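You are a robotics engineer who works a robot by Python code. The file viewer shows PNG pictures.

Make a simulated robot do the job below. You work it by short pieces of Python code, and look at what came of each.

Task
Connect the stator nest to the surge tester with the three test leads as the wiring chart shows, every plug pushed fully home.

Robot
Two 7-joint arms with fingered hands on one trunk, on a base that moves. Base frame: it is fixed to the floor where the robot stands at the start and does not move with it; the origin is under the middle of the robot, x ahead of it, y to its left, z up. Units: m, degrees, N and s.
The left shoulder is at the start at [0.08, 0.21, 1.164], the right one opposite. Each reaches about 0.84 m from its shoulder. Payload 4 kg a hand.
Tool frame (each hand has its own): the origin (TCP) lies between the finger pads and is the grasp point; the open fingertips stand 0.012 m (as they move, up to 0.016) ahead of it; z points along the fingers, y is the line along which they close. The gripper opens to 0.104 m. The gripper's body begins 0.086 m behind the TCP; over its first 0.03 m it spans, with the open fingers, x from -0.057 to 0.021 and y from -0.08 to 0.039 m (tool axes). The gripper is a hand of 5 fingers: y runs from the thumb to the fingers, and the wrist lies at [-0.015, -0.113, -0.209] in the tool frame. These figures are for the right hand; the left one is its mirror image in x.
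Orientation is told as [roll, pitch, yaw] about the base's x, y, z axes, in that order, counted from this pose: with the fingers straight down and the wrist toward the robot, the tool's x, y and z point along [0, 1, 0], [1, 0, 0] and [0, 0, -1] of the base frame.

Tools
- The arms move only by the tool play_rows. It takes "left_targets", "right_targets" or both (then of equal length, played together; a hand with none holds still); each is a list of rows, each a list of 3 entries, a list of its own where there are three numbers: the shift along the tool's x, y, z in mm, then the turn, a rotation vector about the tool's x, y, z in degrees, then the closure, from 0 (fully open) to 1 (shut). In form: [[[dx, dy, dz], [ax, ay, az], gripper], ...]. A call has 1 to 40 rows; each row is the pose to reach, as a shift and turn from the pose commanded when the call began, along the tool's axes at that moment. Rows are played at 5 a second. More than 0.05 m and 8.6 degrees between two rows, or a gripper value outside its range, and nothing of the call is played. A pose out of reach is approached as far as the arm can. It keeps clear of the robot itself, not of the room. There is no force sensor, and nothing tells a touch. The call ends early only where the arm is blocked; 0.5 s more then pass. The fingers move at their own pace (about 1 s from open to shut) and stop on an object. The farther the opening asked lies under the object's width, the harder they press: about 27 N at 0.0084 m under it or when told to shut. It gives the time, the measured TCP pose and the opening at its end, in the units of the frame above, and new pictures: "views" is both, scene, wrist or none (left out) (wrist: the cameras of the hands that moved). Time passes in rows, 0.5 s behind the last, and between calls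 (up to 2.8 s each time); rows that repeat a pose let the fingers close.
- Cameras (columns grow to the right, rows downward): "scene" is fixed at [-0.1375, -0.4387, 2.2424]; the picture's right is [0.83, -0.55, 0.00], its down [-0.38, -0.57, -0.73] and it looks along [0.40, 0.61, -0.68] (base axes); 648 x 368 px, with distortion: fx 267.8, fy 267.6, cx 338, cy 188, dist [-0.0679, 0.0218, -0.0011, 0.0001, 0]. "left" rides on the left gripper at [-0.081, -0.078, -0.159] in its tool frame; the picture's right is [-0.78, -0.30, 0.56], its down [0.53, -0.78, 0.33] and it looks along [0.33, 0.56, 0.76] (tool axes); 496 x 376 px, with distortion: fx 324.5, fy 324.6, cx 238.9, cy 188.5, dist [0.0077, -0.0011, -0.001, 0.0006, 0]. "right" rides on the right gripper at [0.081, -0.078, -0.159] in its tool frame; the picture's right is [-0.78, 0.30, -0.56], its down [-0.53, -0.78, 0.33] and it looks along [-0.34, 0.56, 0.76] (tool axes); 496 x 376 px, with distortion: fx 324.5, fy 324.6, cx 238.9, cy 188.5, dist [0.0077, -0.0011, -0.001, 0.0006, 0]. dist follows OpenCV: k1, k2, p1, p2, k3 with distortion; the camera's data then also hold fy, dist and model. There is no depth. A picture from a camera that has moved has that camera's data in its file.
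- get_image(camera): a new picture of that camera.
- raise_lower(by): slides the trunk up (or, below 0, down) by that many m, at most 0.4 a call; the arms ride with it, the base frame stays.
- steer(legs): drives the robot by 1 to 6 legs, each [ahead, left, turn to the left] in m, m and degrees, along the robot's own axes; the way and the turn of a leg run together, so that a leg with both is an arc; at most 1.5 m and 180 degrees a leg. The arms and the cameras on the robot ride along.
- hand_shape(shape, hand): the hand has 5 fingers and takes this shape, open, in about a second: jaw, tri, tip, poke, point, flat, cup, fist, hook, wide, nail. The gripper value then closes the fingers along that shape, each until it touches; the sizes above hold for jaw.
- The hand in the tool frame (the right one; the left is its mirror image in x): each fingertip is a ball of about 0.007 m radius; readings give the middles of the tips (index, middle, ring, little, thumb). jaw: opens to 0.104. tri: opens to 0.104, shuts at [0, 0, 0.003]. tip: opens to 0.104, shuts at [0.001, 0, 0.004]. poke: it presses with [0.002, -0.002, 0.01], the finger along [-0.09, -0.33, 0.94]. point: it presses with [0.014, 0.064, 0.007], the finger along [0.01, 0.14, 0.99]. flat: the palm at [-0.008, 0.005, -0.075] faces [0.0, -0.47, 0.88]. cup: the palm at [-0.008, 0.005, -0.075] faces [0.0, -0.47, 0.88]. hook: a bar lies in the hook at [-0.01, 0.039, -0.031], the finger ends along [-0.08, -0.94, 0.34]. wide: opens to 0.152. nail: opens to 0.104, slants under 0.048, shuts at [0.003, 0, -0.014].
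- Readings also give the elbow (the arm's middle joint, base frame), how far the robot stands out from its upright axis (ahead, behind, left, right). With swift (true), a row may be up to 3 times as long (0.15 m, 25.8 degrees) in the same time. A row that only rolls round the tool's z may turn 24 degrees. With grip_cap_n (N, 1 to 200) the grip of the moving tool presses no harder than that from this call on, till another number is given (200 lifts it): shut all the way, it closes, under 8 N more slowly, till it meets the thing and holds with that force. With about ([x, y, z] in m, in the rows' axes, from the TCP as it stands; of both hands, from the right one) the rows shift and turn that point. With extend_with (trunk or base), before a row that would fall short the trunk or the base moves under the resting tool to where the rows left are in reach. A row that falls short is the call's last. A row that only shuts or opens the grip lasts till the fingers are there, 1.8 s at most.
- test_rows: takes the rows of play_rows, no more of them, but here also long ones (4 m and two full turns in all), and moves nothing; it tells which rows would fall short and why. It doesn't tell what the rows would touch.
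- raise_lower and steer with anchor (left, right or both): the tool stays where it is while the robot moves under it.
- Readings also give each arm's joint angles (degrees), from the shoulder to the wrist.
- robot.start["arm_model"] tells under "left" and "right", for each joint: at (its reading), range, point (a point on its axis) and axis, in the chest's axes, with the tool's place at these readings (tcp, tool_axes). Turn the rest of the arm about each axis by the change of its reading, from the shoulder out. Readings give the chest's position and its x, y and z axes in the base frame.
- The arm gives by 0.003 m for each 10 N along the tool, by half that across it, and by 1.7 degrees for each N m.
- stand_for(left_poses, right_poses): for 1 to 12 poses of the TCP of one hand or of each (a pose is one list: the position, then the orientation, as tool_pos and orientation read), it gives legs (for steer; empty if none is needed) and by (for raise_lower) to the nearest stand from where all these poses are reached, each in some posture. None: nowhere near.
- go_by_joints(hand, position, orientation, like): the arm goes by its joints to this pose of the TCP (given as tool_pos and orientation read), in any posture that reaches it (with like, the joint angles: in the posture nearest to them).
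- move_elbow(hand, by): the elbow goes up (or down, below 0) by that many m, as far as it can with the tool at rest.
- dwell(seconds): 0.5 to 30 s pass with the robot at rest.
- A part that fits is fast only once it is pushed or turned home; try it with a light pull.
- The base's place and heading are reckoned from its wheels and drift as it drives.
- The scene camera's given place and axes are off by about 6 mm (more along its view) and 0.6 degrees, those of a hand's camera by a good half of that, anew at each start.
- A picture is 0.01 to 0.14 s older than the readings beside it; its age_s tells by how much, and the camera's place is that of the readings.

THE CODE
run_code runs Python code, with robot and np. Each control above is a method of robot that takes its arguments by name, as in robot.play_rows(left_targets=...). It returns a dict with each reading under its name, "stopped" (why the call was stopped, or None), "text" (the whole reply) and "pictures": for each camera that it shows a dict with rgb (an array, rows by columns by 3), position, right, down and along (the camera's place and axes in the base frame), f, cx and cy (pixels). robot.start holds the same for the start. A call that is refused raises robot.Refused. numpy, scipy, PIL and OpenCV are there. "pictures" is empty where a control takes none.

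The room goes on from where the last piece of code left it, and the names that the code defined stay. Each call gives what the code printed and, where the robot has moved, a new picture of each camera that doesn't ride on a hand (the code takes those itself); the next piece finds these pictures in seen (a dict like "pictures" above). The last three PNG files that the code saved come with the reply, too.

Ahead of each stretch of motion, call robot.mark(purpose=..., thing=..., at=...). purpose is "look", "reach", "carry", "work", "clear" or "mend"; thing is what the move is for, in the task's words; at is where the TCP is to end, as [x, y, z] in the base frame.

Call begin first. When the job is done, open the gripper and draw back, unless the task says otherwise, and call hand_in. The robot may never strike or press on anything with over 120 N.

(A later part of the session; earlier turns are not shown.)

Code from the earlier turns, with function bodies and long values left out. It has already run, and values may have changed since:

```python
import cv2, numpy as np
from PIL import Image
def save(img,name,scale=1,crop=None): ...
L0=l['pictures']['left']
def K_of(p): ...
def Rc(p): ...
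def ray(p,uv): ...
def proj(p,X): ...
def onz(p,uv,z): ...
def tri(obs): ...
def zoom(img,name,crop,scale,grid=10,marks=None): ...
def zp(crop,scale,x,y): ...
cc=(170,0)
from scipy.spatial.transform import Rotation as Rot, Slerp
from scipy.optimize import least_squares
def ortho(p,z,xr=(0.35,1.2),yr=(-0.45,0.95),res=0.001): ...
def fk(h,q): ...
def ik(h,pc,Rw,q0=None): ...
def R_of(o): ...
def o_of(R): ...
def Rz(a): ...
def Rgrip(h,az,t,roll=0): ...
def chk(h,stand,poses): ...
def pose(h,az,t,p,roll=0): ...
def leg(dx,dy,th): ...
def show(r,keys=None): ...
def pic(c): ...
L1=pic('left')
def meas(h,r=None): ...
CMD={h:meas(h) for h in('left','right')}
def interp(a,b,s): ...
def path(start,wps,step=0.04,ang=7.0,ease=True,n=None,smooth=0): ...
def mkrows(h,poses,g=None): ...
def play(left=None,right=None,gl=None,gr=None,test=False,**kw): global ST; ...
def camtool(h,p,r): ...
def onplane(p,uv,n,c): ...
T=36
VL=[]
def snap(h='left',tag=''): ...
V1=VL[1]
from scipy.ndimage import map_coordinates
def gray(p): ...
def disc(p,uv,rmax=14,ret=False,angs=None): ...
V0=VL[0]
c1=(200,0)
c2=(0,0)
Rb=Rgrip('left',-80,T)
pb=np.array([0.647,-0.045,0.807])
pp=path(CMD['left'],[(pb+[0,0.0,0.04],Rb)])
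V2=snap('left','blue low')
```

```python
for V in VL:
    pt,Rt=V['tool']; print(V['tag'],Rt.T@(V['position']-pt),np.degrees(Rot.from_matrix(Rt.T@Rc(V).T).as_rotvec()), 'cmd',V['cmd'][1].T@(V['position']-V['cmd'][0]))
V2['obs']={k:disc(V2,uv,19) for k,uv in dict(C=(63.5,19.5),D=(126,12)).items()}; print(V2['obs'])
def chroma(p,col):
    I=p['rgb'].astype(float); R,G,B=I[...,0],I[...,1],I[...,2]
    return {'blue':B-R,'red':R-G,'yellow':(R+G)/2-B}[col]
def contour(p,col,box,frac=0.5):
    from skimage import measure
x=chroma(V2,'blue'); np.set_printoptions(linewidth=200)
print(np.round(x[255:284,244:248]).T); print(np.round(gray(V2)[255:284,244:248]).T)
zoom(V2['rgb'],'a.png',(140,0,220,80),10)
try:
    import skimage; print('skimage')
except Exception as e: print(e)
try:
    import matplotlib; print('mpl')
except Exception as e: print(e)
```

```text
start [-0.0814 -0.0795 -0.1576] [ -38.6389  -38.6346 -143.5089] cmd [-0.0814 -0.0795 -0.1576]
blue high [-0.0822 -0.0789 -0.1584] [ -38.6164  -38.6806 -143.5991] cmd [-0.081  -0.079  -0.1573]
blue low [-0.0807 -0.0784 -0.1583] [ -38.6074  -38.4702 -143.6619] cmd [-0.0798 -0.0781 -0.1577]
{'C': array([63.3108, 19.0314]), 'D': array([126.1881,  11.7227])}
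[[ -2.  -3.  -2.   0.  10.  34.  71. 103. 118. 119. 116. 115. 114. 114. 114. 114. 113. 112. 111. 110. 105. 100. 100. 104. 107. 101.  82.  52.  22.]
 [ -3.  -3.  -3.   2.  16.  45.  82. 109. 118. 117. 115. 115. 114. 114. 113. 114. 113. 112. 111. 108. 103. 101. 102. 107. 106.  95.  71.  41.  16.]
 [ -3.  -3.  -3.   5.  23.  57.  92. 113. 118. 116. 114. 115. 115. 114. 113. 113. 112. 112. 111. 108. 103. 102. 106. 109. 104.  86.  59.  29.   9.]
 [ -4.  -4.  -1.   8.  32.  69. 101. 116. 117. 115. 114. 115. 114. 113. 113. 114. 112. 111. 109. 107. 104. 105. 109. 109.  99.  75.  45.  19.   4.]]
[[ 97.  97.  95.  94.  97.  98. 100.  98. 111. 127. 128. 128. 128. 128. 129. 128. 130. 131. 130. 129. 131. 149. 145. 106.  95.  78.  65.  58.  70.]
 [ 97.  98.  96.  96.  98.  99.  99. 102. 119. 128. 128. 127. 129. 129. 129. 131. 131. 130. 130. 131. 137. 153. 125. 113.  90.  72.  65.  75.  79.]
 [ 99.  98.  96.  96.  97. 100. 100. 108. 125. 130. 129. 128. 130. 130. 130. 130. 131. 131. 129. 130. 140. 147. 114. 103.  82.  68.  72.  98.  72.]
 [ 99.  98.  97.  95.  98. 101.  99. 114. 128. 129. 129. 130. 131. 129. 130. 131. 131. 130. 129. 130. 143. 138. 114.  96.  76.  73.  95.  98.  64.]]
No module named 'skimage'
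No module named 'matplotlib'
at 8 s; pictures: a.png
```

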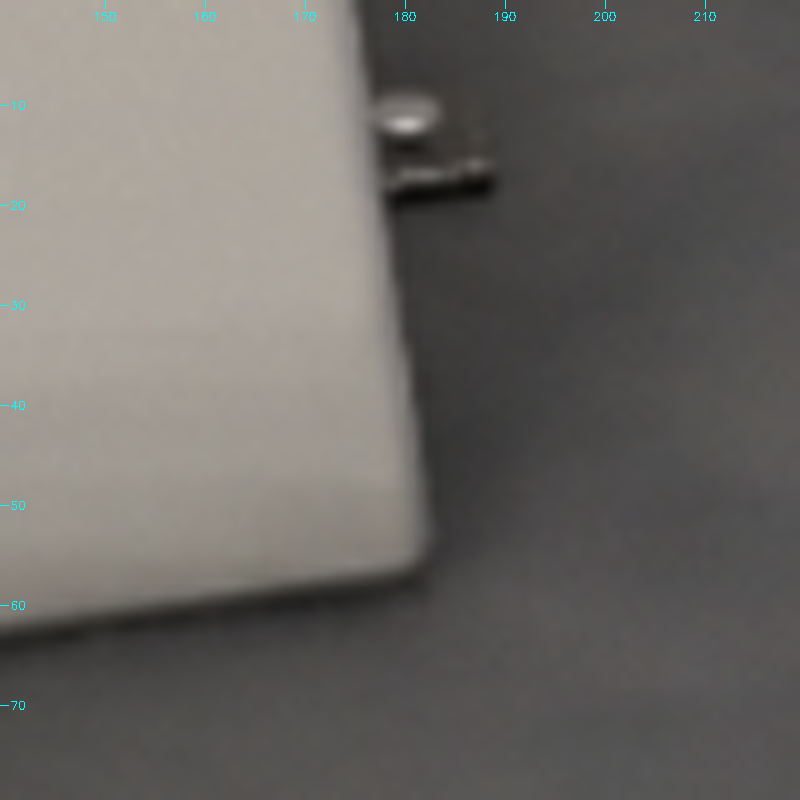

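```python
from scipy.spatial import ConvexHull
EXT0={}
EXT0['left']=(np.array([-0.0812,-0.0785,-0.1585]),Rot.from_rotvec(np.radians([-38.62,-38.6,-143.59])).as_matrix())
Mx=np.diag([-1,1,1.]); EXT0['right']=(Mx@EXT0['left'][0],Mx@EXT0['left'][1]@Mx)
EXT={'left':np.zeros(6),'right':np.zeros(6)}   # mm, deg in tool frame
def rv(d): return Rot.from_rotvec(np.radians(d)).as_matrix()
def toolmeas(V):
    e=EXT0[V['h']]; Ra=Rc(V).T@e[1].T; pa=V['position']-Ra@e[0]
    return interp((pa,Ra),V['tool'],0.5) if 'tool' in V else (pa,Ra)
def camof(V,d=np.zeros(6),ext=None,tool=None):
    ext=EXT[V['h']] if ext is None else ext; e=EXT0[V['h']]
    if 'tm' not in V: V['tm']=toolmeas(V)
    pt,Rt=V['tm'] if tool is None else tool; pt=pt+d[:3]/1000; Rt=rv(d[3:])@Rt
    return pt+Rt@(e[0]+ext[:3]/1000), Rt@rv(ext[3:])@e[1]
KD=dict(f=324.5,fy=324.6,cx=238.9,cy=188.5,dist=np.array([0.0077,-0.0011,-0.001,0.0006,0]))
def pj(cam,X):
    Xc=(np.array(X,float).reshape(-1,3)-cam[0])@cam[1]; x=Xc[:,0]/Xc[:,2]; y=Xc[:,1]/Xc[:,2]; k=KD['dist']; r2=x*x+y*y; f=1+k[0]*r2+k[1]*r2*r2
    return np.c_[324.5*(x*f+2*k[2]*x*y+k[3]*(r2+2*x*x))+238.9,324.6*(y*f+k[2]*(r2+2*y*y)+2*k[3]*x*y)+188.5]
def asp(cam): return dict(KD,position=cam[0],right=cam[1][:,0],down=cam[1][:,1],along=cam[1][:,2])
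SG=np.array([[a,b,c] for a in(-1,1) for b in(-1,1) for c in(-1,1)],float)
RR=0.0015
def plug_hull(cam,pose,dims):
    C=pose[0]+(SG*(np.array(dims[:3])/2000-RR))@pose[1].T
    uv=pj(cam,C); z=((pose[0]-cam[0])@cam[1])[2]
    return uv[ConvexHull(uv).vertices], RR*324.5/z
def sd_poly(poly,pts):
    a=poly;b=np.roll(poly,-1,0);e=b-a; w=pts[:,None]-a[None]
    t=np.clip((w*e).sum(-1)/(e*e).sum(-1),0,1); d=np.linalg.norm(w-t[...,None]*e,axis=-1).min(1)
    ins=((e[None,:,0]*w[...,1]-e[None,:,1]*w[...,0])>0).all(1); return np.where(ins,-d,d)
def plug_edges(V,cam,pose,dims,col,excl=None,rng=3.0,step=1.0):
    Cx=chroma(V,col); poly,rp=plug_hull(cam,pose,dims); out=[]
    z=((pose[0]-cam[0])@cam[1])[2]
    ex=[(pj(cam,pose[0]+pose[1]@[-dims[0]/2000-0.002,0,0])[0],0.0062*324.5/z),(pj(cam,pose[0]+pose[1]@[dims[0]/2000+0.002,0,0])[0],0.0025*324.5/z)]
    for a,b in zip(poly,np.roll(poly,-1,0)):
        e=b-a; ln=np.linalg.norm(e); n=np.array([e[1],-e[0]])/ln
        for s in np.arange(0.5,ln,step):
            q=a+e*s/ln+n*rp
            if any(np.linalg.norm(q-c)<r for c,r in ex): continue
            if not(4<q[0]<491 and 4<q[1]<371): continue
            if excl is not None and any(cv2.pointPolygonTest(np.array(E,'f4'),(float(q[0]),float(q[1])),False)>=0 for E in excl): continue
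            ts=np.arange(-rng-1,rng+1.01,0.1); v=map_coordinates(Cx,[q[1]+ts*n[1],q[0]+ts*n[0]],order=1,mode='nearest')
            lo=v[-8:].mean()
            if v[:40].max()-lo<35: continue
            i0=np.where(v>lo+0.35*(v[:60].max()-lo))[0].max(); hi=v[max(0,i0-22):i0+1].max()
            th=(hi+lo)/2; idx=np.where((v[:-1]>=th)&(v[1:]<th))[0]
            if len(idx)==0: continue
            i=idx[-1]; t=ts[i]+0.1*(v[i]-th)/(v[i]-v[i+1])
            if abs(t)<rng: out.append(q+n*t)
    return np.array(out).reshape(-1,2)
def draw_plug(V,cam,pose,dims,name,pts=None,half=45,scale=10,extra=None):
    c=pj(cam,pose[0]+pose[1]@[0.008,0,0])[0].astype(int); x0,y0=max(0,c[0]-half),max(0,c[1]-half)
    a=cv2.resize(V['rgb'][y0:c[1]+half,x0:c[0]+half],None,fx=scale,fy=scale,interpolation=cv2.INTER_CUBIC).copy()
    f=lambda q:(int((q[0]-x0+.5)*scale),int((q[1]-y0+.5)*scale))
    uv=pj(cam,pose[0]+(SG*np.array(dims[:3])/2000)@pose[1].T)
    for i in range(8):
        for j in range(i):
            if np.abs(SG[i]-SG[j]).sum()==2: cv2.line(a,f(uv[i]),f(uv[j]),(0,255,0),1)
    pn=pj(cam,[pose[0]+pose[1]@[dims[0]/2000,0,0],pose[0]+pose[1]@[(dims[0]/2+dims[3])/1000,0,0]]); cv2.line(a,f(pn[0]),f(pn[1]),(255,0,255),1)
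    if pts is not None:
        for q in pts: cv2.circle(a,f(q),2,(255,255,255),-1)
    if extra is not None:
        for q in pj(cam,extra): cv2.drawMarker(a,f(q),(0,255,255),cv2.MARKER_CROSS,12,1)
    if name: Image.fromarray(a).save(name)
    return a
DIM=np.array([31,14,13,14.])
for V in (L0,L1): V['h']='left'
PL={'blueR':[0.6465,-0.046,-80],'redR':[0.559,0.054,-82],'yelR':[0.643,-0.229,-82]}
def ppose(v,zt,dims): return np.array([v[0],v[1],zt+dims[2]/2000]),Rz(v[2])
ims=[]
EXC={(2,'blueR'):[[(215,279.5),(245,280.5),(252,276),(262,274),(272,276),(280,310),(215,310)]],(1,'blueR'):[[(240,270),(275,270),(275,305),(240,305)]]}
for i,n,col in [(2,'blueR','blue'),(1,'blueR','blue'),(0,'redR','red'),(1,'yelR','yellow')]:
    V=VL[i]; cam=camof(V); ps=ppose(PL[n],0.797,DIM); e=plug_edges(V,cam,ps,DIM,col,EXC.get((i,n))); ims.append(cv2.resize(draw_plug(V,cam,ps,DIM,None,e,half=36,scale=8),(576,576)))
save(np.vstack([np.hstack(ims[:2]),np.hstack(ims[2:])]),'a.png')
```

```text
at 8 s; pictures: a.png
```

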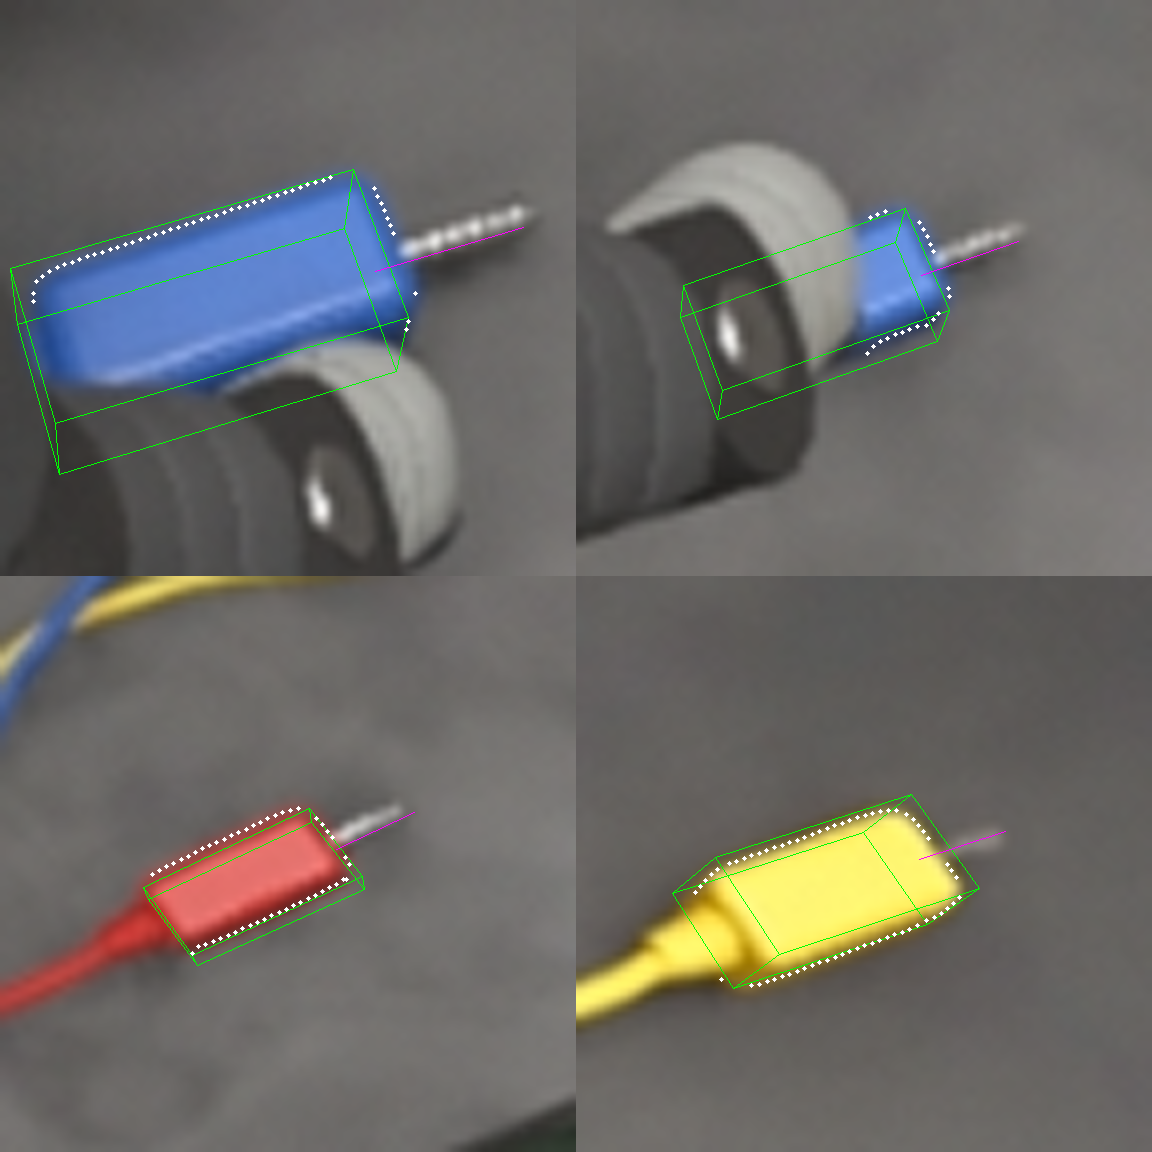

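```python
def solve(par,resid,free=None,loss='soft_l1'):
    keys=[k for k in par if free is None or k in free]; sz=[np.size(par[k]) for k in keys]; ix=np.r_[0,np.cumsum(sz)]
    def un(x):
        d=dict(par); d.update({k:x[ix[i]:ix[i+1]] for i,k in enumerate(keys)}); return d
    x0=np.concatenate([np.ravel(par[k]).astype(float) for k in keys])
    s=least_squares(lambda x:resid(un(x)),x0,loss=loss,f_scale=2.0,x_scale='jac',max_nfev=60)
    C=np.linalg.pinv(s.jac.T@s.jac); sd={k:np.sqrt(np.diag(C))[ix[i]:ix[i+1]] for i,k in enumerate(keys)}
    return un(s.x),sd,s
def socks(t):  # t: x,y,z (mm) of D, az, spacing
    v=Rz(t[3])@[0,1,0]; return {k:(t[:3]+v*t[4]*i)/1000 for i,k in enumerate('DCBA')}
L0['obs']['tbl']=np.array(zp(cc,5,571,436)); V2['obs']['tbr']=np.array([182.6,57.2]); L0['obs']['dbr']=np.array(zp(cc,5,712,45))
VIEWS={'L0':L0,'v0':VL[0],'v1':VL[1],'v2':VL[2]}
POBS=[('v2','blueR','blue'),('v1','blueR','blue'),('v0','redR','red'),('v1','yelR','yellow'),('L0','redR','red'),('L0','blueR','blue'),('v0','blueR','blue'),('v2','yelR','yellow')]
EX={('v2','blueR'):EXC[(2,'blueR')],('v1','blueR'):EXC[(1,'blueR')]}
TIPS={('v2','blueR'):zp((210,200),9,676,542),('v1','blueR'):zp((255,265),18,722,330),('v0','redR'):zp((426,160),8,378,697),('v1','yelR'):zp((400,245),16,905,310),('L0','redR'):zp((400,20),8,625,703)}
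par=dict(ext=np.zeros(6),odo=np.zeros(3),T=np.array([914.3,38.5,855,8,60.]),zt=np.array([797.]),dim=DIM.copy(),tbl=np.array([884.,267]),tbr=np.array([924.,-10]),dtr=np.array([902.,128,963]),dbr=np.array([904.,129,905]))
for k in VIEWS: par['d'+k]=np.zeros(6)
for k,v in PL.items(): par[k]=np.array([v[0]*1000,v[1]*1000,v[2]])
def vcam(P_,k):
    V=VIEWS[k]; c=camof(V,P_['d'+k],P_['ext'])
    if k=='L0': R=Rz(P_['odo'][2]); c=(R@c[0]+np.r_[P_['odo'][:2],0]/1000,R@c[1])
    return c
def pp_(P_,n): return np.array([P_[n][0],P_[n][1],P_['zt'][0]+P_['dim'][2]/2])/1000,Rz(P_[n][2])
EDG={}
def resid(P_):
    r=[P_['ext']/[2.5,2.5,2.5,.3,.3,.3],P_['odo']/[8,8,.5],[(P_['T'][4]-60)/0.5]]; cams={k:vcam(P_,k) for k in VIEWS}
    X=socks(P_['T']); X['tbl']=np.r_[P_['tbl'],P_['zt']]/1000; X['tbr']=np.r_[P_['tbr'],P_['zt']]/1000; X['dtr']=P_['dtr']/1000; X['dbr']=P_['dbr']/1000
    n=Rz(P_['T'][3])@[1,0,0]
    for k in('tbl','tbr','dtr','dbr'): r.append([((X[k]-X['D'])@n*1000-1)/1.0])
    for k,V in VIEWS.items():
        r.append(P_['d'+k]/[.5,.5,.5,.07,.07,.07])
        for m,uv in V['obs'].items():
            if m in X: r.append((pj(cams[k],X[m])[0]-uv)/(0.12 if len(m)==1 else 0.6))
    for (k,n_),e in EDG.items():
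        if len(e)==0: continue
        poly,rp=plug_hull(cams[k],pp_(P_,n_),P_['dim']); r.append((sd_poly(poly,e)-rp)/0.8)
    for (k,n_),uv in TIPS.items():
        ps=pp_(P_,n_); r.append((pj(cams[k],ps[0]+ps[1]@[(P_['dim'][0]/2+P_['dim'][3])/1000,0,0])[0]-uv)/0.5)
    return np.concatenate([np.ravel(x) for x in r])
par,sd,s=solve(par,resid,free=[k for k in par if k not in('dim',)])
for it in range(3):
    for k,n_,col in POBS: EDG[(k,n_)]=plug_edges(VIEWS[k],vcam(par,k),pp_(par,n_),par['dim'],col,EX.get((k,n_)))
    par,sd,s=solve(par,resid)
for k in par: print(k,np.round(par[k],2),'+-',np.round(sd[k],2))
print(s.cost,len(s.fun))
ims=[cv2.resize(draw_plug(VIEWS[k],vcam(par,k),pp_(par,n_),par['dim'],None,EDG[(k,n_)],half=36,scale=8),(576,576)) for k,n_,c in POBS[:4]]
save(np.vstack([np.hstack(ims[:2]),np.hstack(ims[2:])]),'a.png')
```

```text
ext [-0.1   0.2  -0.82  0.15 -0.06  0.05] +- [2.02 2.49 1.66 0.1  0.13 0.18]
odo [ 0.96 -0.71 -0.17] +- [1.59 2.01 0.13]
T [910.16  37.71 857.64   7.56  59.99] +- [2.77 2.14 2.35 0.23 0.21]
zt [800.04] +- [2.56]
dim [31.38 13.66 11.48 13.82] +- [0.37 0.21 0.67 0.3 ]
tbl [881.54 265.27] +- [2.98 2.91]
tbr [917.74 -10.56] +- [2.91 2.18]
dtr [899.27 126.94 964.22] +- [2.92 2.33 2.19]
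dbr [899.29 127.16 908.81] +- [2.91 2.37 2.37]
dL0 [ 0.   -0.    0.46 -0.03 -0.1  -0.  ] +- [0.5  0.5  0.54 0.07 0.07 0.07]
dv0 [-0.14 -0.07 -0.42 -0.02  0.07  0.01] +- [0.48 0.49 0.52 0.06 0.07 0.06]
dv1 [-0.15 -0.18 -0.1   0.02 -0.01  0.01] +- [0.39 0.4  0.41 0.06 0.06 0.05]
dv2 [ 0.3   0.26  0.07  0.    0.03 -0.04] +- [0.41 0.42 0.44 0.06 0.07 0.05]
blueR [646.68 -47.16 -78.34] +- [2.56 2.1  0.44]
redR [558.8   53.65 -83.02] +- [2.59 2.3  0.74]
yelR [ 640.92 -227.61  -81.  ] +- [2.61 2.46 0.55]
26.634007672682756 425
at 8 s; pictures: a.png
```

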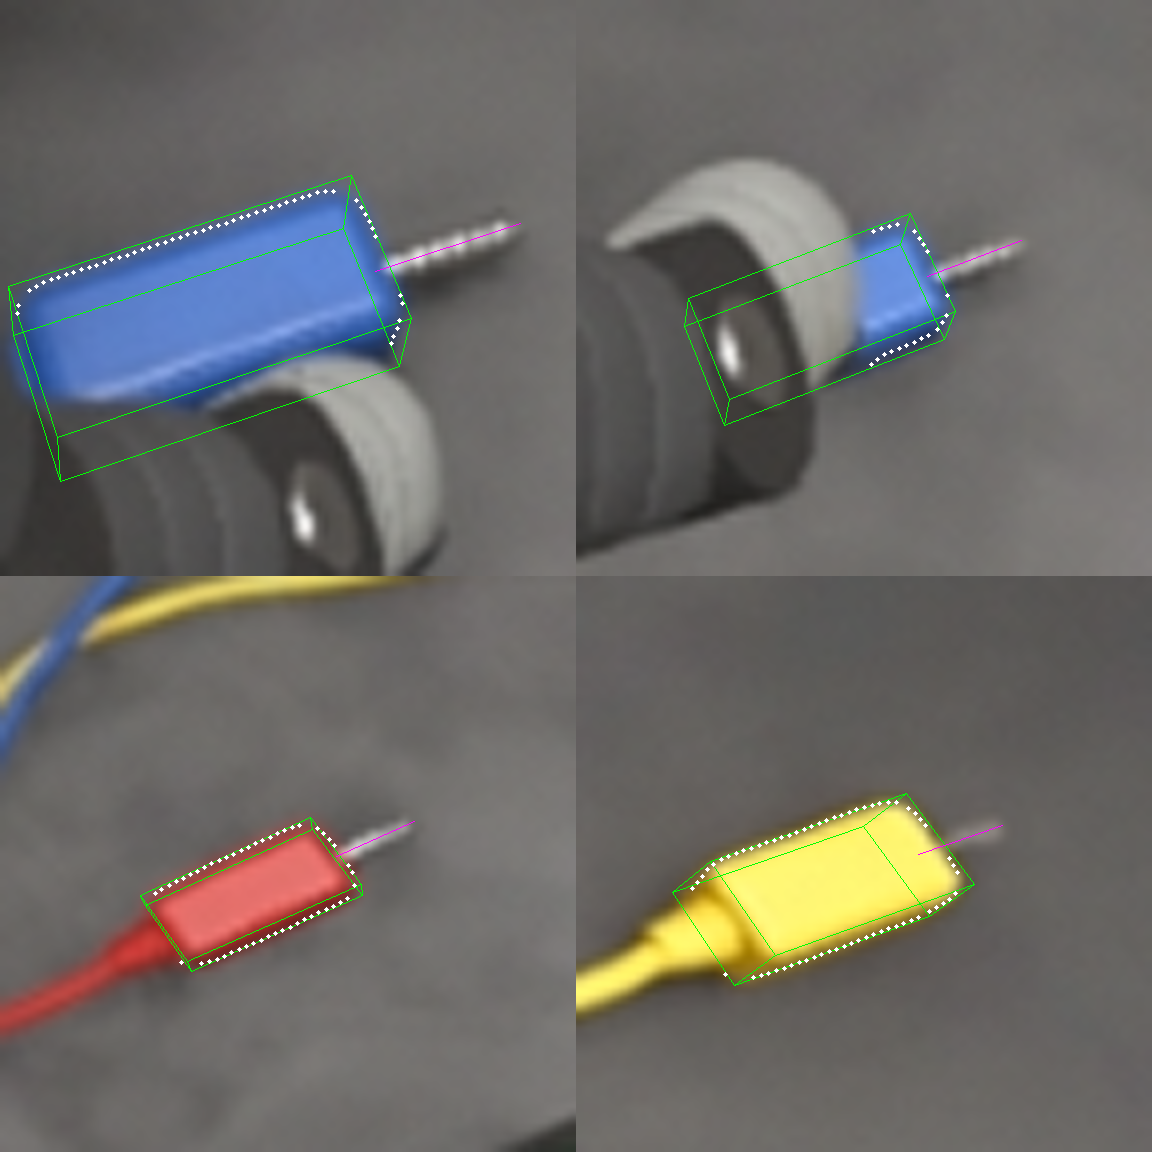

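```python
EXT['left']=par['ext'].copy()
def camT(h): return camof({'h':h,'tm':(np.zeros(3),np.eye(3))})
def drawtips(V,crop,scale,name=None):
    c=camT(V['h']); x0,y0,x1,y1=crop; a=cv2.resize(V['rgb'][y0:y1,x0:x1],None,fx=scale,fy=scale,interpolation=cv2.INTER_CUBIC).copy()
    for t in V['tips'][[0,4]]:
        q=pj(c,t)[0]; z=((t-c[0])@c[1])[2]; cv2.circle(a,(int((q[0]-x0+.5)*scale),int((q[1]-y0+.5)*scale)),int(0.007*324.5/z*scale),(0,255,0),1)
    if name: Image.fromarray(a).save(name)
    return a
V2b=snap('left','blue low b')
save(np.hstack([drawtips(V,(210,185,285,315),6) for V in (VL[1],V2,V2b)]),'a.png')
```

```text
at 8 s; pictures: a.png
```

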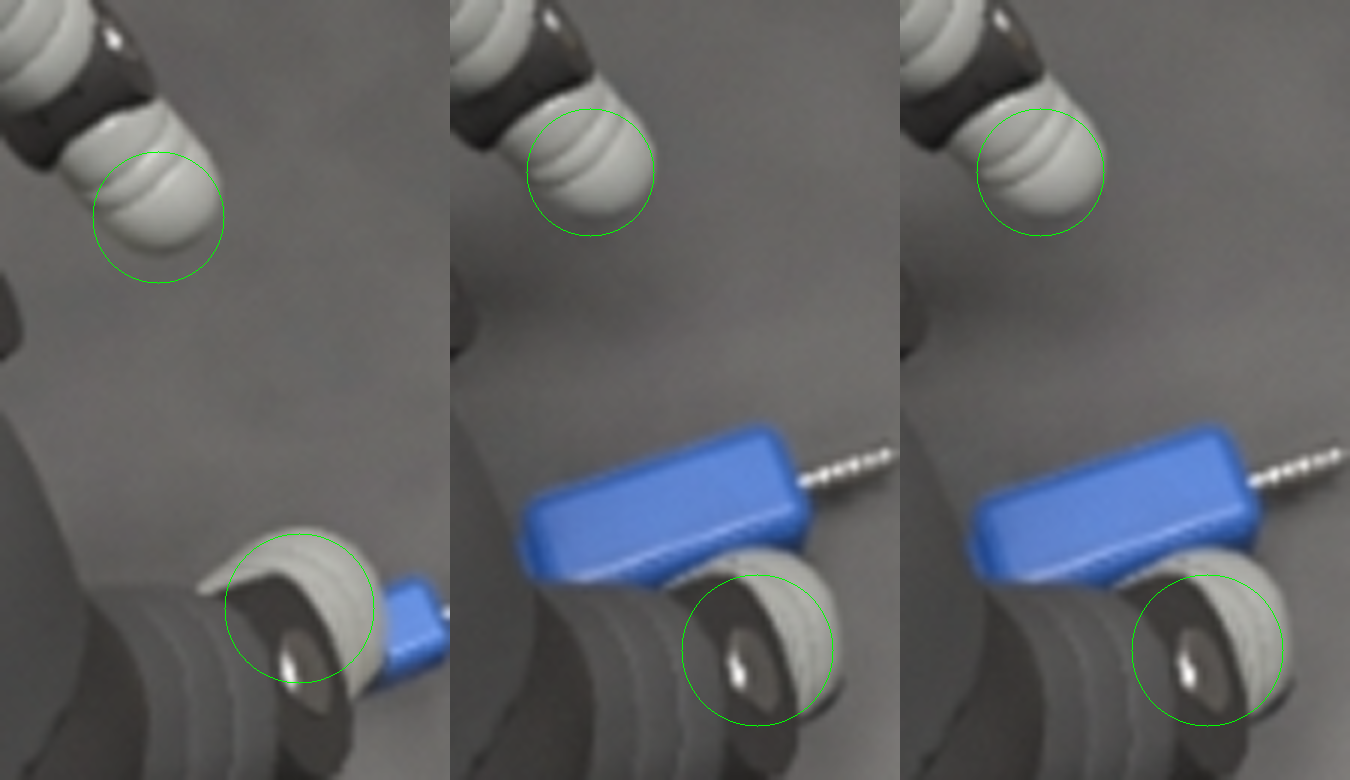

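```python
TIPREF=np.array([[0.0001,0.027,0.0039],[-0.0002,-0.0271,0.0032]])
TIPUV={'left':pj(camT('left'),TIPREF).mean(0)+[0.7,-3.2]}
resid0=resid
def resid(P_):
    c=camof({'h':'left','tm':(np.zeros(3),np.eye(3))},ext=P_['ext'])
    return np.r_[resid0(P_),(pj(c,TIPREF).mean(0)-TIPUV['left'])/1.0]
par,sd,s=solve(par,resid)
for k in ('ext','T','zt','dim','blueR','redR','yelR'): print(k,np.round(par[k],2),'+-',np.round(sd[k],2))
EXT['left']=par['ext'].copy()
def truetool(V,d): return V['tm'][0]+d[:3]/1000, rv(d[3:])@V['tm'][1]
tt=truetool(V2,par['dv2'])
def bias(tt,cmd): return tt[0]-cmd[0], tt[1]@cmd[1].T
BI={'left':bias(tt,V2['cmd'])}; print(BI['left'][0],np.degrees(Rot.from_matrix(BI['left'][1]).as_rotvec()))
def tocmd(h,p,R): return np.array(p)-BI[h][0], BI[h][1].T@R
def grasp_pose(h,x,y,az,zt,hb=0.0073,back=0.002):
    R=Rgrip(h,az,T); ball=np.array([x,y,zt+hb])-Rz(az)@[back,0,0]
    return ball-R@[0,0,0.0035],R
g=grasp_pose('left',par['blueR'][0]/1000,par['blueR'][1]/1000,par['blueR'][2],par['zt'][0]/1000); print(g[0])
gc=tocmd('left',*g)
r=play(left=path(CMD['left'],[gc],step=0.014),gl=0.62)
V3=snap('left','blue down'); save(V3['rgb'],'l.png',2); drawtips(V3,(200,180,310,315),8,'a.png')
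```

```text
ext [ 0.85 -1.31 -1.02  0.16 -0.05  0.06] +- [1.12 0.92 1.46 0.1  0.11 0.17]
T [908.94  38.36 856.94   7.54  60.06] +- [1.73 1.01 2.18 0.21 0.17]
zt [799.28] +- [2.37]
dim [31.41 13.68 11.5  13.83] +- [0.37 0.21 0.67 0.3 ]
blueR [645.1  -46.55 -78.35] +- [1.19 0.8  0.44]
redR [557.12  54.37 -83.03] +- [1.09 0.95 0.74]
yelR [ 639.29 -227.19  -81.01] +- [1.29 1.61 0.55]
[-0.0005  0.0007 -0.0017] [-0.063   0.3807 -0.0379]
[ 0.6443 -0.0426  0.8094]
left pos [ 0.6427 -0.0427  0.8113] err mm [-2.1  0.6  0.2] deg [-0.1   0.07  0.01] gap 0.0365 
  q [79.8, 40.8, -111.5, 110.8, 30.9, -42.7, 58.6] elbow [0.2569, 0.2354, 0.9444] tips [0.0001, 0.027, 0.0039] [-0.0005, -0.0275, 0.0034]
at 9 s; pictures: scene, l.png, a.png
```

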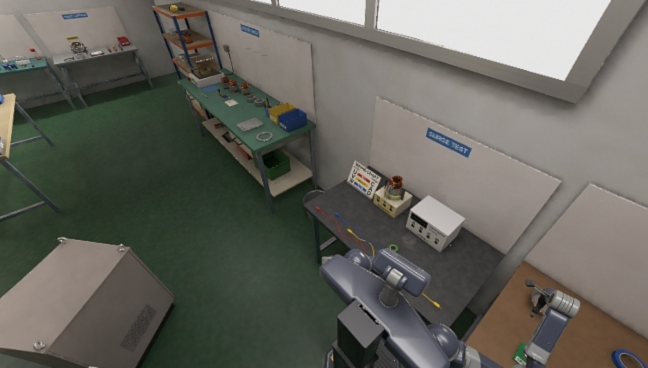

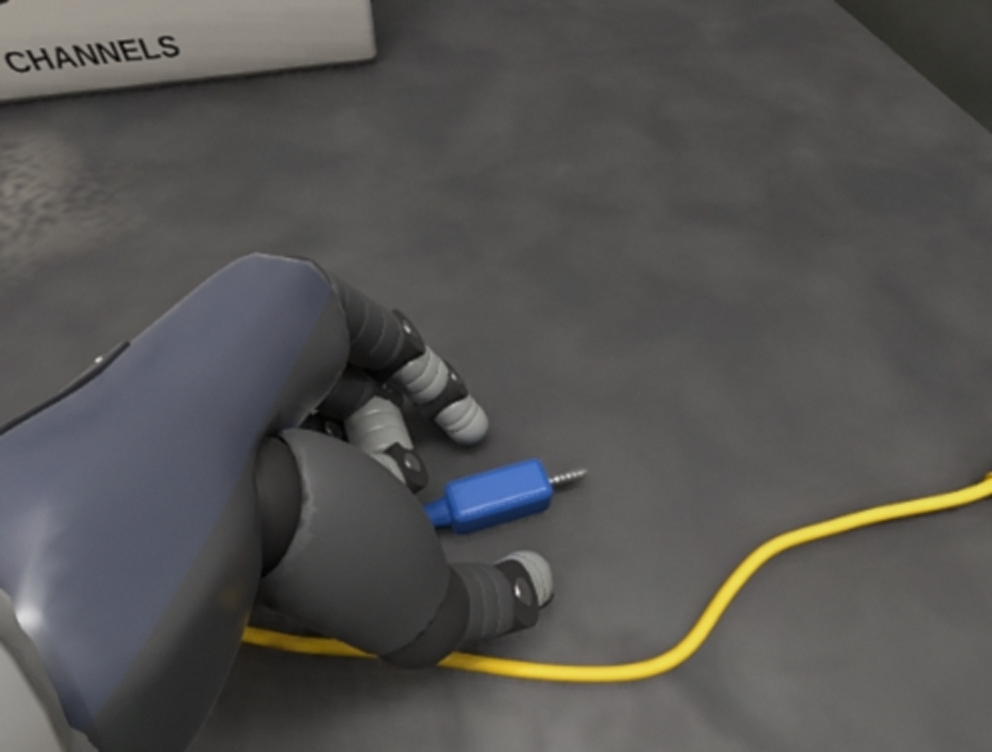

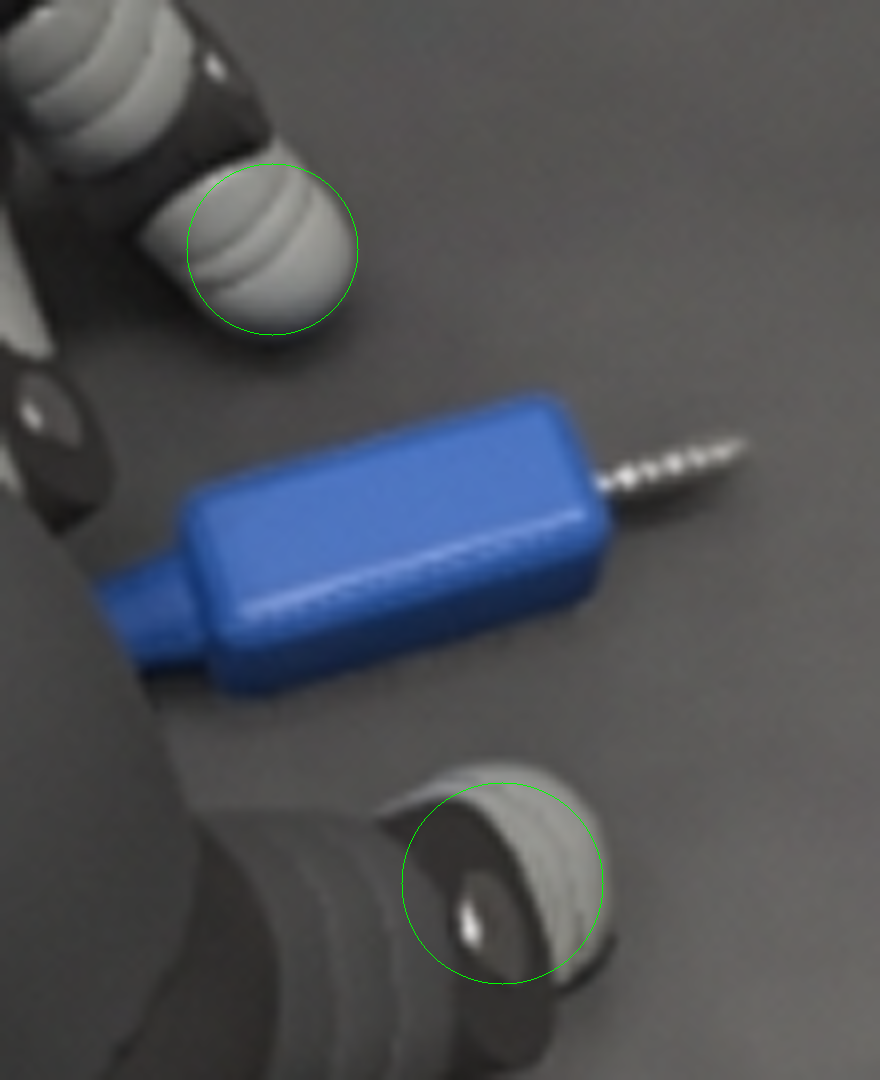

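```python
VIEWS['v3']=V3; par['dv3']=np.zeros(6); V3['obs']={}
zoom(V3['rgb'],'b.png',(160,0,210,50),12)
V3['obs']['tbr']=np.array([187.6,28.3])
POBS.append(('v3','blueR','blue')); TIPS[('v3','blueR')]=zp((200,180),8,748,442)
for it in range(3):
    for k,n_,col in POBS: EDG[(k,n_)]=plug_edges(VIEWS[k],vcam(par,k),pp_(par,n_),par['dim'],col,EX.get((k,n_)))
    par,sd,s=solve(par,resid)
for k in par: print(k,np.round(par[k],2),'+-',np.round(sd[k],2))
print(V3['tm'][0],V3['tool'][0],truetool(V3,par['dv3'])[0],V3['cmd'][0])
_=draw_plug(V3,vcam(par,'v3'),pp_(par,'blueR'),par['dim'],'a.png',EDG[('v3','blueR')],half=45,scale=12)
```

```text
ext [ 0.73 -1.06 -1.35  0.25 -0.07 -0.01] +- [1.11 0.9  1.45 0.09 0.11 0.17]
odo [ 0.28 -0.88 -0.19] +- [1.35 1.92 0.12]
T [908.56  38.4  856.44   7.6   60.07] +- [1.64 0.97 2.07 0.2  0.16]
zt [798.85] +- [2.17]
dim [31.07 13.52 12.4  14.04] +- [0.26 0.18 0.44 0.24]
tbl [879.65 266.18] +- [1.73 1.42]
tbr [916.27 -10.18] +- [1.87 1.04]
dtr [897.62 127.74 963.26] +- [1.79 1.18 2.02]
dbr [897.63 127.96 907.74] +- [1.79 1.17 2.16]
dL0 [ 0.   -0.    0.51 -0.03 -0.11 -0.  ] +- [0.5  0.5  0.55 0.07 0.08 0.07]
dv0 [-0.16 -0.13 -0.46 -0.02  0.08 -0.01] +- [0.49 0.49 0.52 0.06 0.07 0.06]
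dv1 [-0.3  -0.15 -0.09  0.02 -0.01  0.01] +- [0.37 0.37 0.38 0.06 0.06 0.05]
dv2 [-0.04  0.23 -0.11  0.    0.03 -0.04] +- [0.34 0.33 0.4  0.06 0.06 0.05]
blueR [644.52 -46.65 -78.18] +- [1.11 0.7  0.3 ]
redR [556.54  53.95 -82.92] +- [1.04 0.88 0.76]
yelR [ 638.82 -227.27  -81.18] +- [1.23 1.35 0.55]
dv3 [ 0.56  0.06  0.18 -0.    0.02  0.02] +- [0.41 0.34 0.46 0.07 0.07 0.07]
[ 0.6425 -0.0431  0.8114] [ 0.6427 -0.0427  0.8113] [ 0.643  -0.0431  0.8116] [ 0.6448 -0.0433  0.8111]
at 9 s; pictures: b.png, a.png
```

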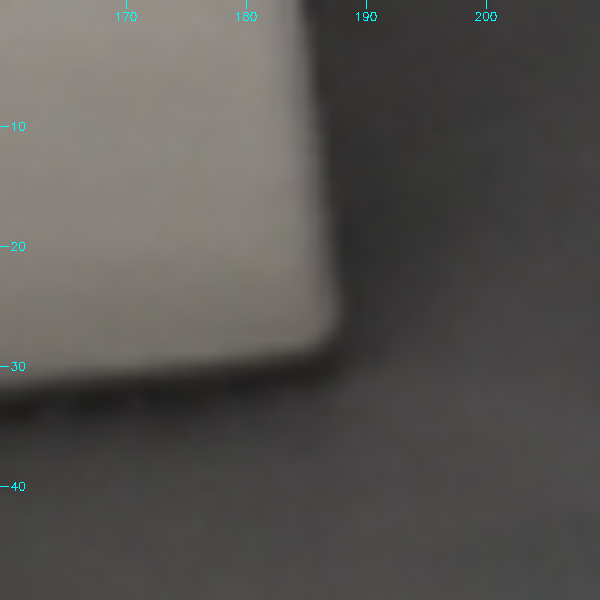

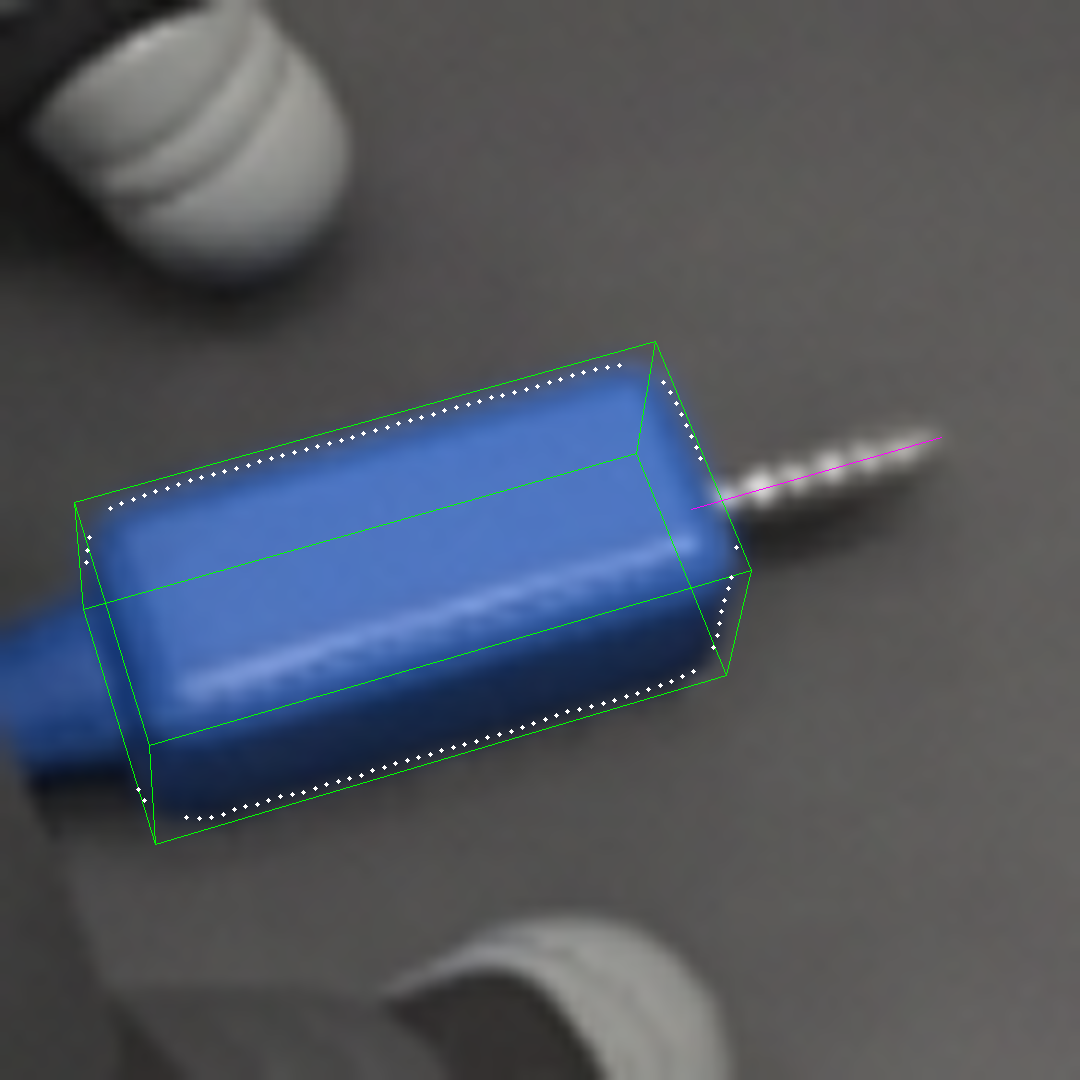

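```python
EXT['left']=par['ext'].copy()
c=(CMD['left'][0]+[0,0,0.0012],CMD['left'][1])
r=play(left=[c,c],gl=[0.75,1.0])
V4=snap('left','blue grip'); save(V4['rgb'],'l.png',2); _=drawtips(V4,(200,190,310,295),9,'a.png')
```

```text
left pos [ 0.644  -0.0425  0.8116] err mm [-0.8  0.8 -0.7] deg [-0.    0.09 -0.09] gap 0.0162 
  q [79.4, 40.7, -111.1, 110.7, 31.0, -43.0, 58.6] elbow [0.2557, 0.2317, 0.9426] tips [-0.0009, 0.0143, 0.0038] [-0.0005, -0.0161, 0.0031]
at 10 s; pictures: scene, l.png, a.png
```

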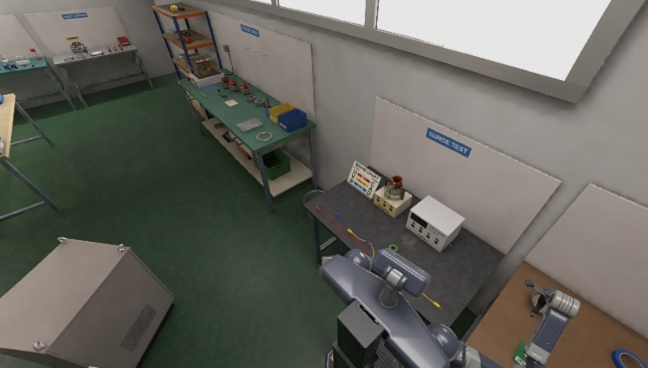

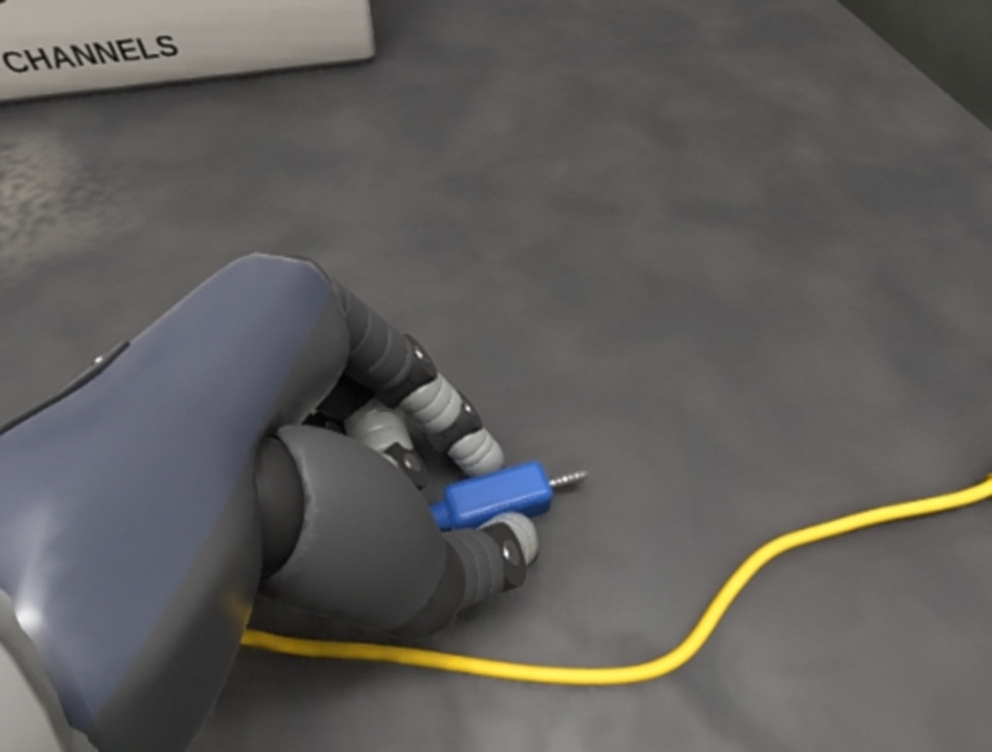

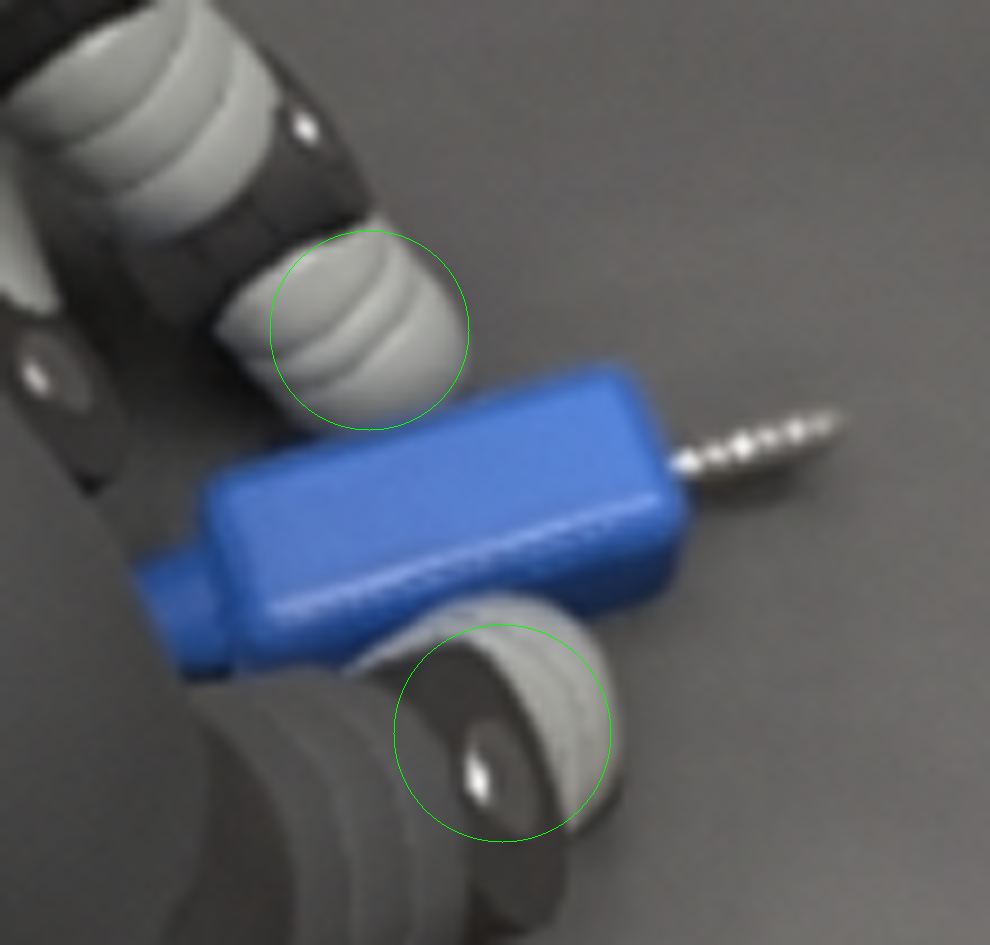

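```python
def fit_inhand(V,col,prior,sig,tipuv=None,excl=None,base=None,name=None,w=0.8):
    cam=camT(V['h']); dims=par['dim']
    def ps(x): return prior[0]+prior[1]@x[:3]/1000, prior[1]@rv(x[3:])
    x=np.zeros(6)
    for it in range(4):
        e=plug_edges(V,cam,ps(x),dims,col,excl,rng=4 if it==0 else 2.5)
        def f(x):
            P_=ps(x); poly,rp=plug_hull(cam,P_,dims); r=[x/np.array(sig),(sd_poly(poly,e)-rp)/w]
            if tipuv is not None: r.append((pj(cam,P_[0]+P_[1]@[(dims[0]/2+dims[3])/1000,0,0])[0]-tipuv)/0.4)
            return np.concatenate(r)
        s=least_squares(f,x,loss='soft_l1',f_scale=1.0); x=s.x
    C=np.linalg.inv(s.jac.T@s.jac); print('d',np.round(x,2),'+-',np.round(np.sqrt(np.diag(C)),2),'n',len(e),'cost',round(s.cost,1))
    if name: draw_plug(V,cam,ps(x),dims,name,e,half=42,scale=12)
    return ps(x)
def intool(tt,ps): return tt[1].T@(ps[0]-tt[0]), tt[1].T@ps[1]
def inworld(tt,ps): return tt[0]+tt[1]@ps[0], tt[1]@ps[1]
def tipof(ps): return ps[0]+ps[1]@[(par['dim'][0]/2+par['dim'][3])/1000,0,0]
IH3=intool(truetool(V3,par['dv3']),pp_(par,'blueR')); print(IH3[0])
THUMB={'left':[[(205,240),(223,263),(236,261.5),(246,255.5),(256,253.5),(265,257),(272,266),(272,300),(205,300)]]}
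IH4=fit_inhand(V4,'blue',IH3,[2,2,.5,1,1,3],zp((200,190),9,842,416),THUMB['left'],name='a.png'); print(IH4[0],tipof(IH4))
SK=socks(par['T']); AZT=par['T'][3]
def insert_pose(h,ih,S,az,gap,roll=0):
    Rw=Rz(az)@Rot.from_euler('x',roll,degrees=True).as_matrix(); R=Rw@ih[1].T
    return S-Rz(az)@[gap,0,0]-R@tipof(ih),R
pre=insert_pose('left',IH4,SK['D'],AZT,0.04); print(pre[0],o_of(pre[1]))
c0=CMD['left']; pc=tocmd('left',*pre)
mid=interp(c0,pc,0.55); 
pp=path(c0,[(c0[0]+[0,0,0.05],interp(c0,pc,0.06)[1]),(mid[0]*[1,1,0]+[0,0,0.905],mid[1]),pc],step=0.025,ang=6,smooth=10)
print(len(pp)); _=play(left=pp,test=True)
```

```text
[0.0008 0.0007 0.0075]
d [-0.2  -0.77 -0.15  0.19  0.1   0.39] +- [0.18 0.25 0.5  0.95 0.85 0.55] n 72 cost 3.1
[ 0.001  -0.0001  0.0075] [-0.0228  0.0002  0.025 ]
[0.836  0.0288 0.8631] [-36.1848  -0.0492  97.0807]
17
every row is in reach
left fingertips at the last pose, as now bent (base frame): [[0.837, 0.041, 0.862], [0.801, 0.02, 0.897], [0.784, 0.015, 0.893], [0.771, 0.012, 0.892], [0.84, 0.014, 0.862]]
at 10 s; pictures: scene, a.png
```

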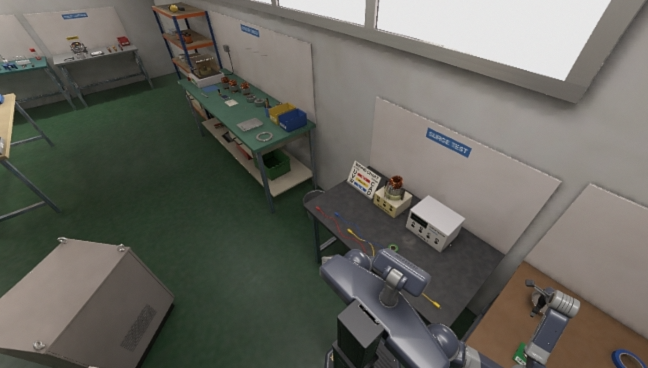

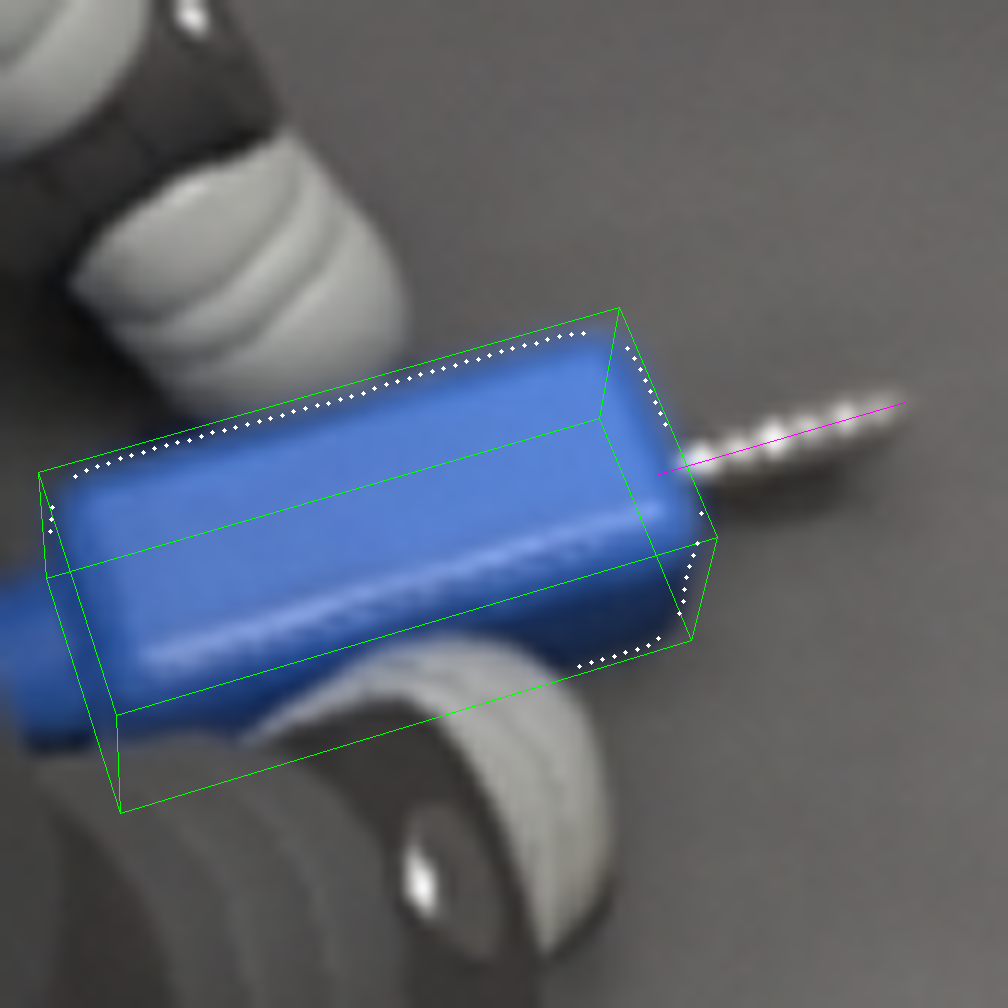

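```python
robot.mark(purpose='carry',thing='blue test lead plug to tester socket D',at=[float(x) for x in pre[0]])
r=play(left=pp[:4],gl=1.0)
V5=snap('left','blue lifted'); save(V5['rgb'],'l.png',2); _=drawtips(V5,(200,190,310,295),9,'a.png')
```

```text
left pos [ 0.6681 -0.034   0.8728] err mm [0.8 0.9 1.4] deg [-0.15  0.15  0.34] gap 0.0127 
  q [69.9, 33.6, -96.4, 118.3, 17.1, -63.2, 73.4] elbow [0.2814, 0.2028, 0.9151] tips [-0.0018, 0.0115, 0.0029] [-0.0012, -0.013, 0.0016]
at 11 s; pictures: scene, l.png, a.png
```

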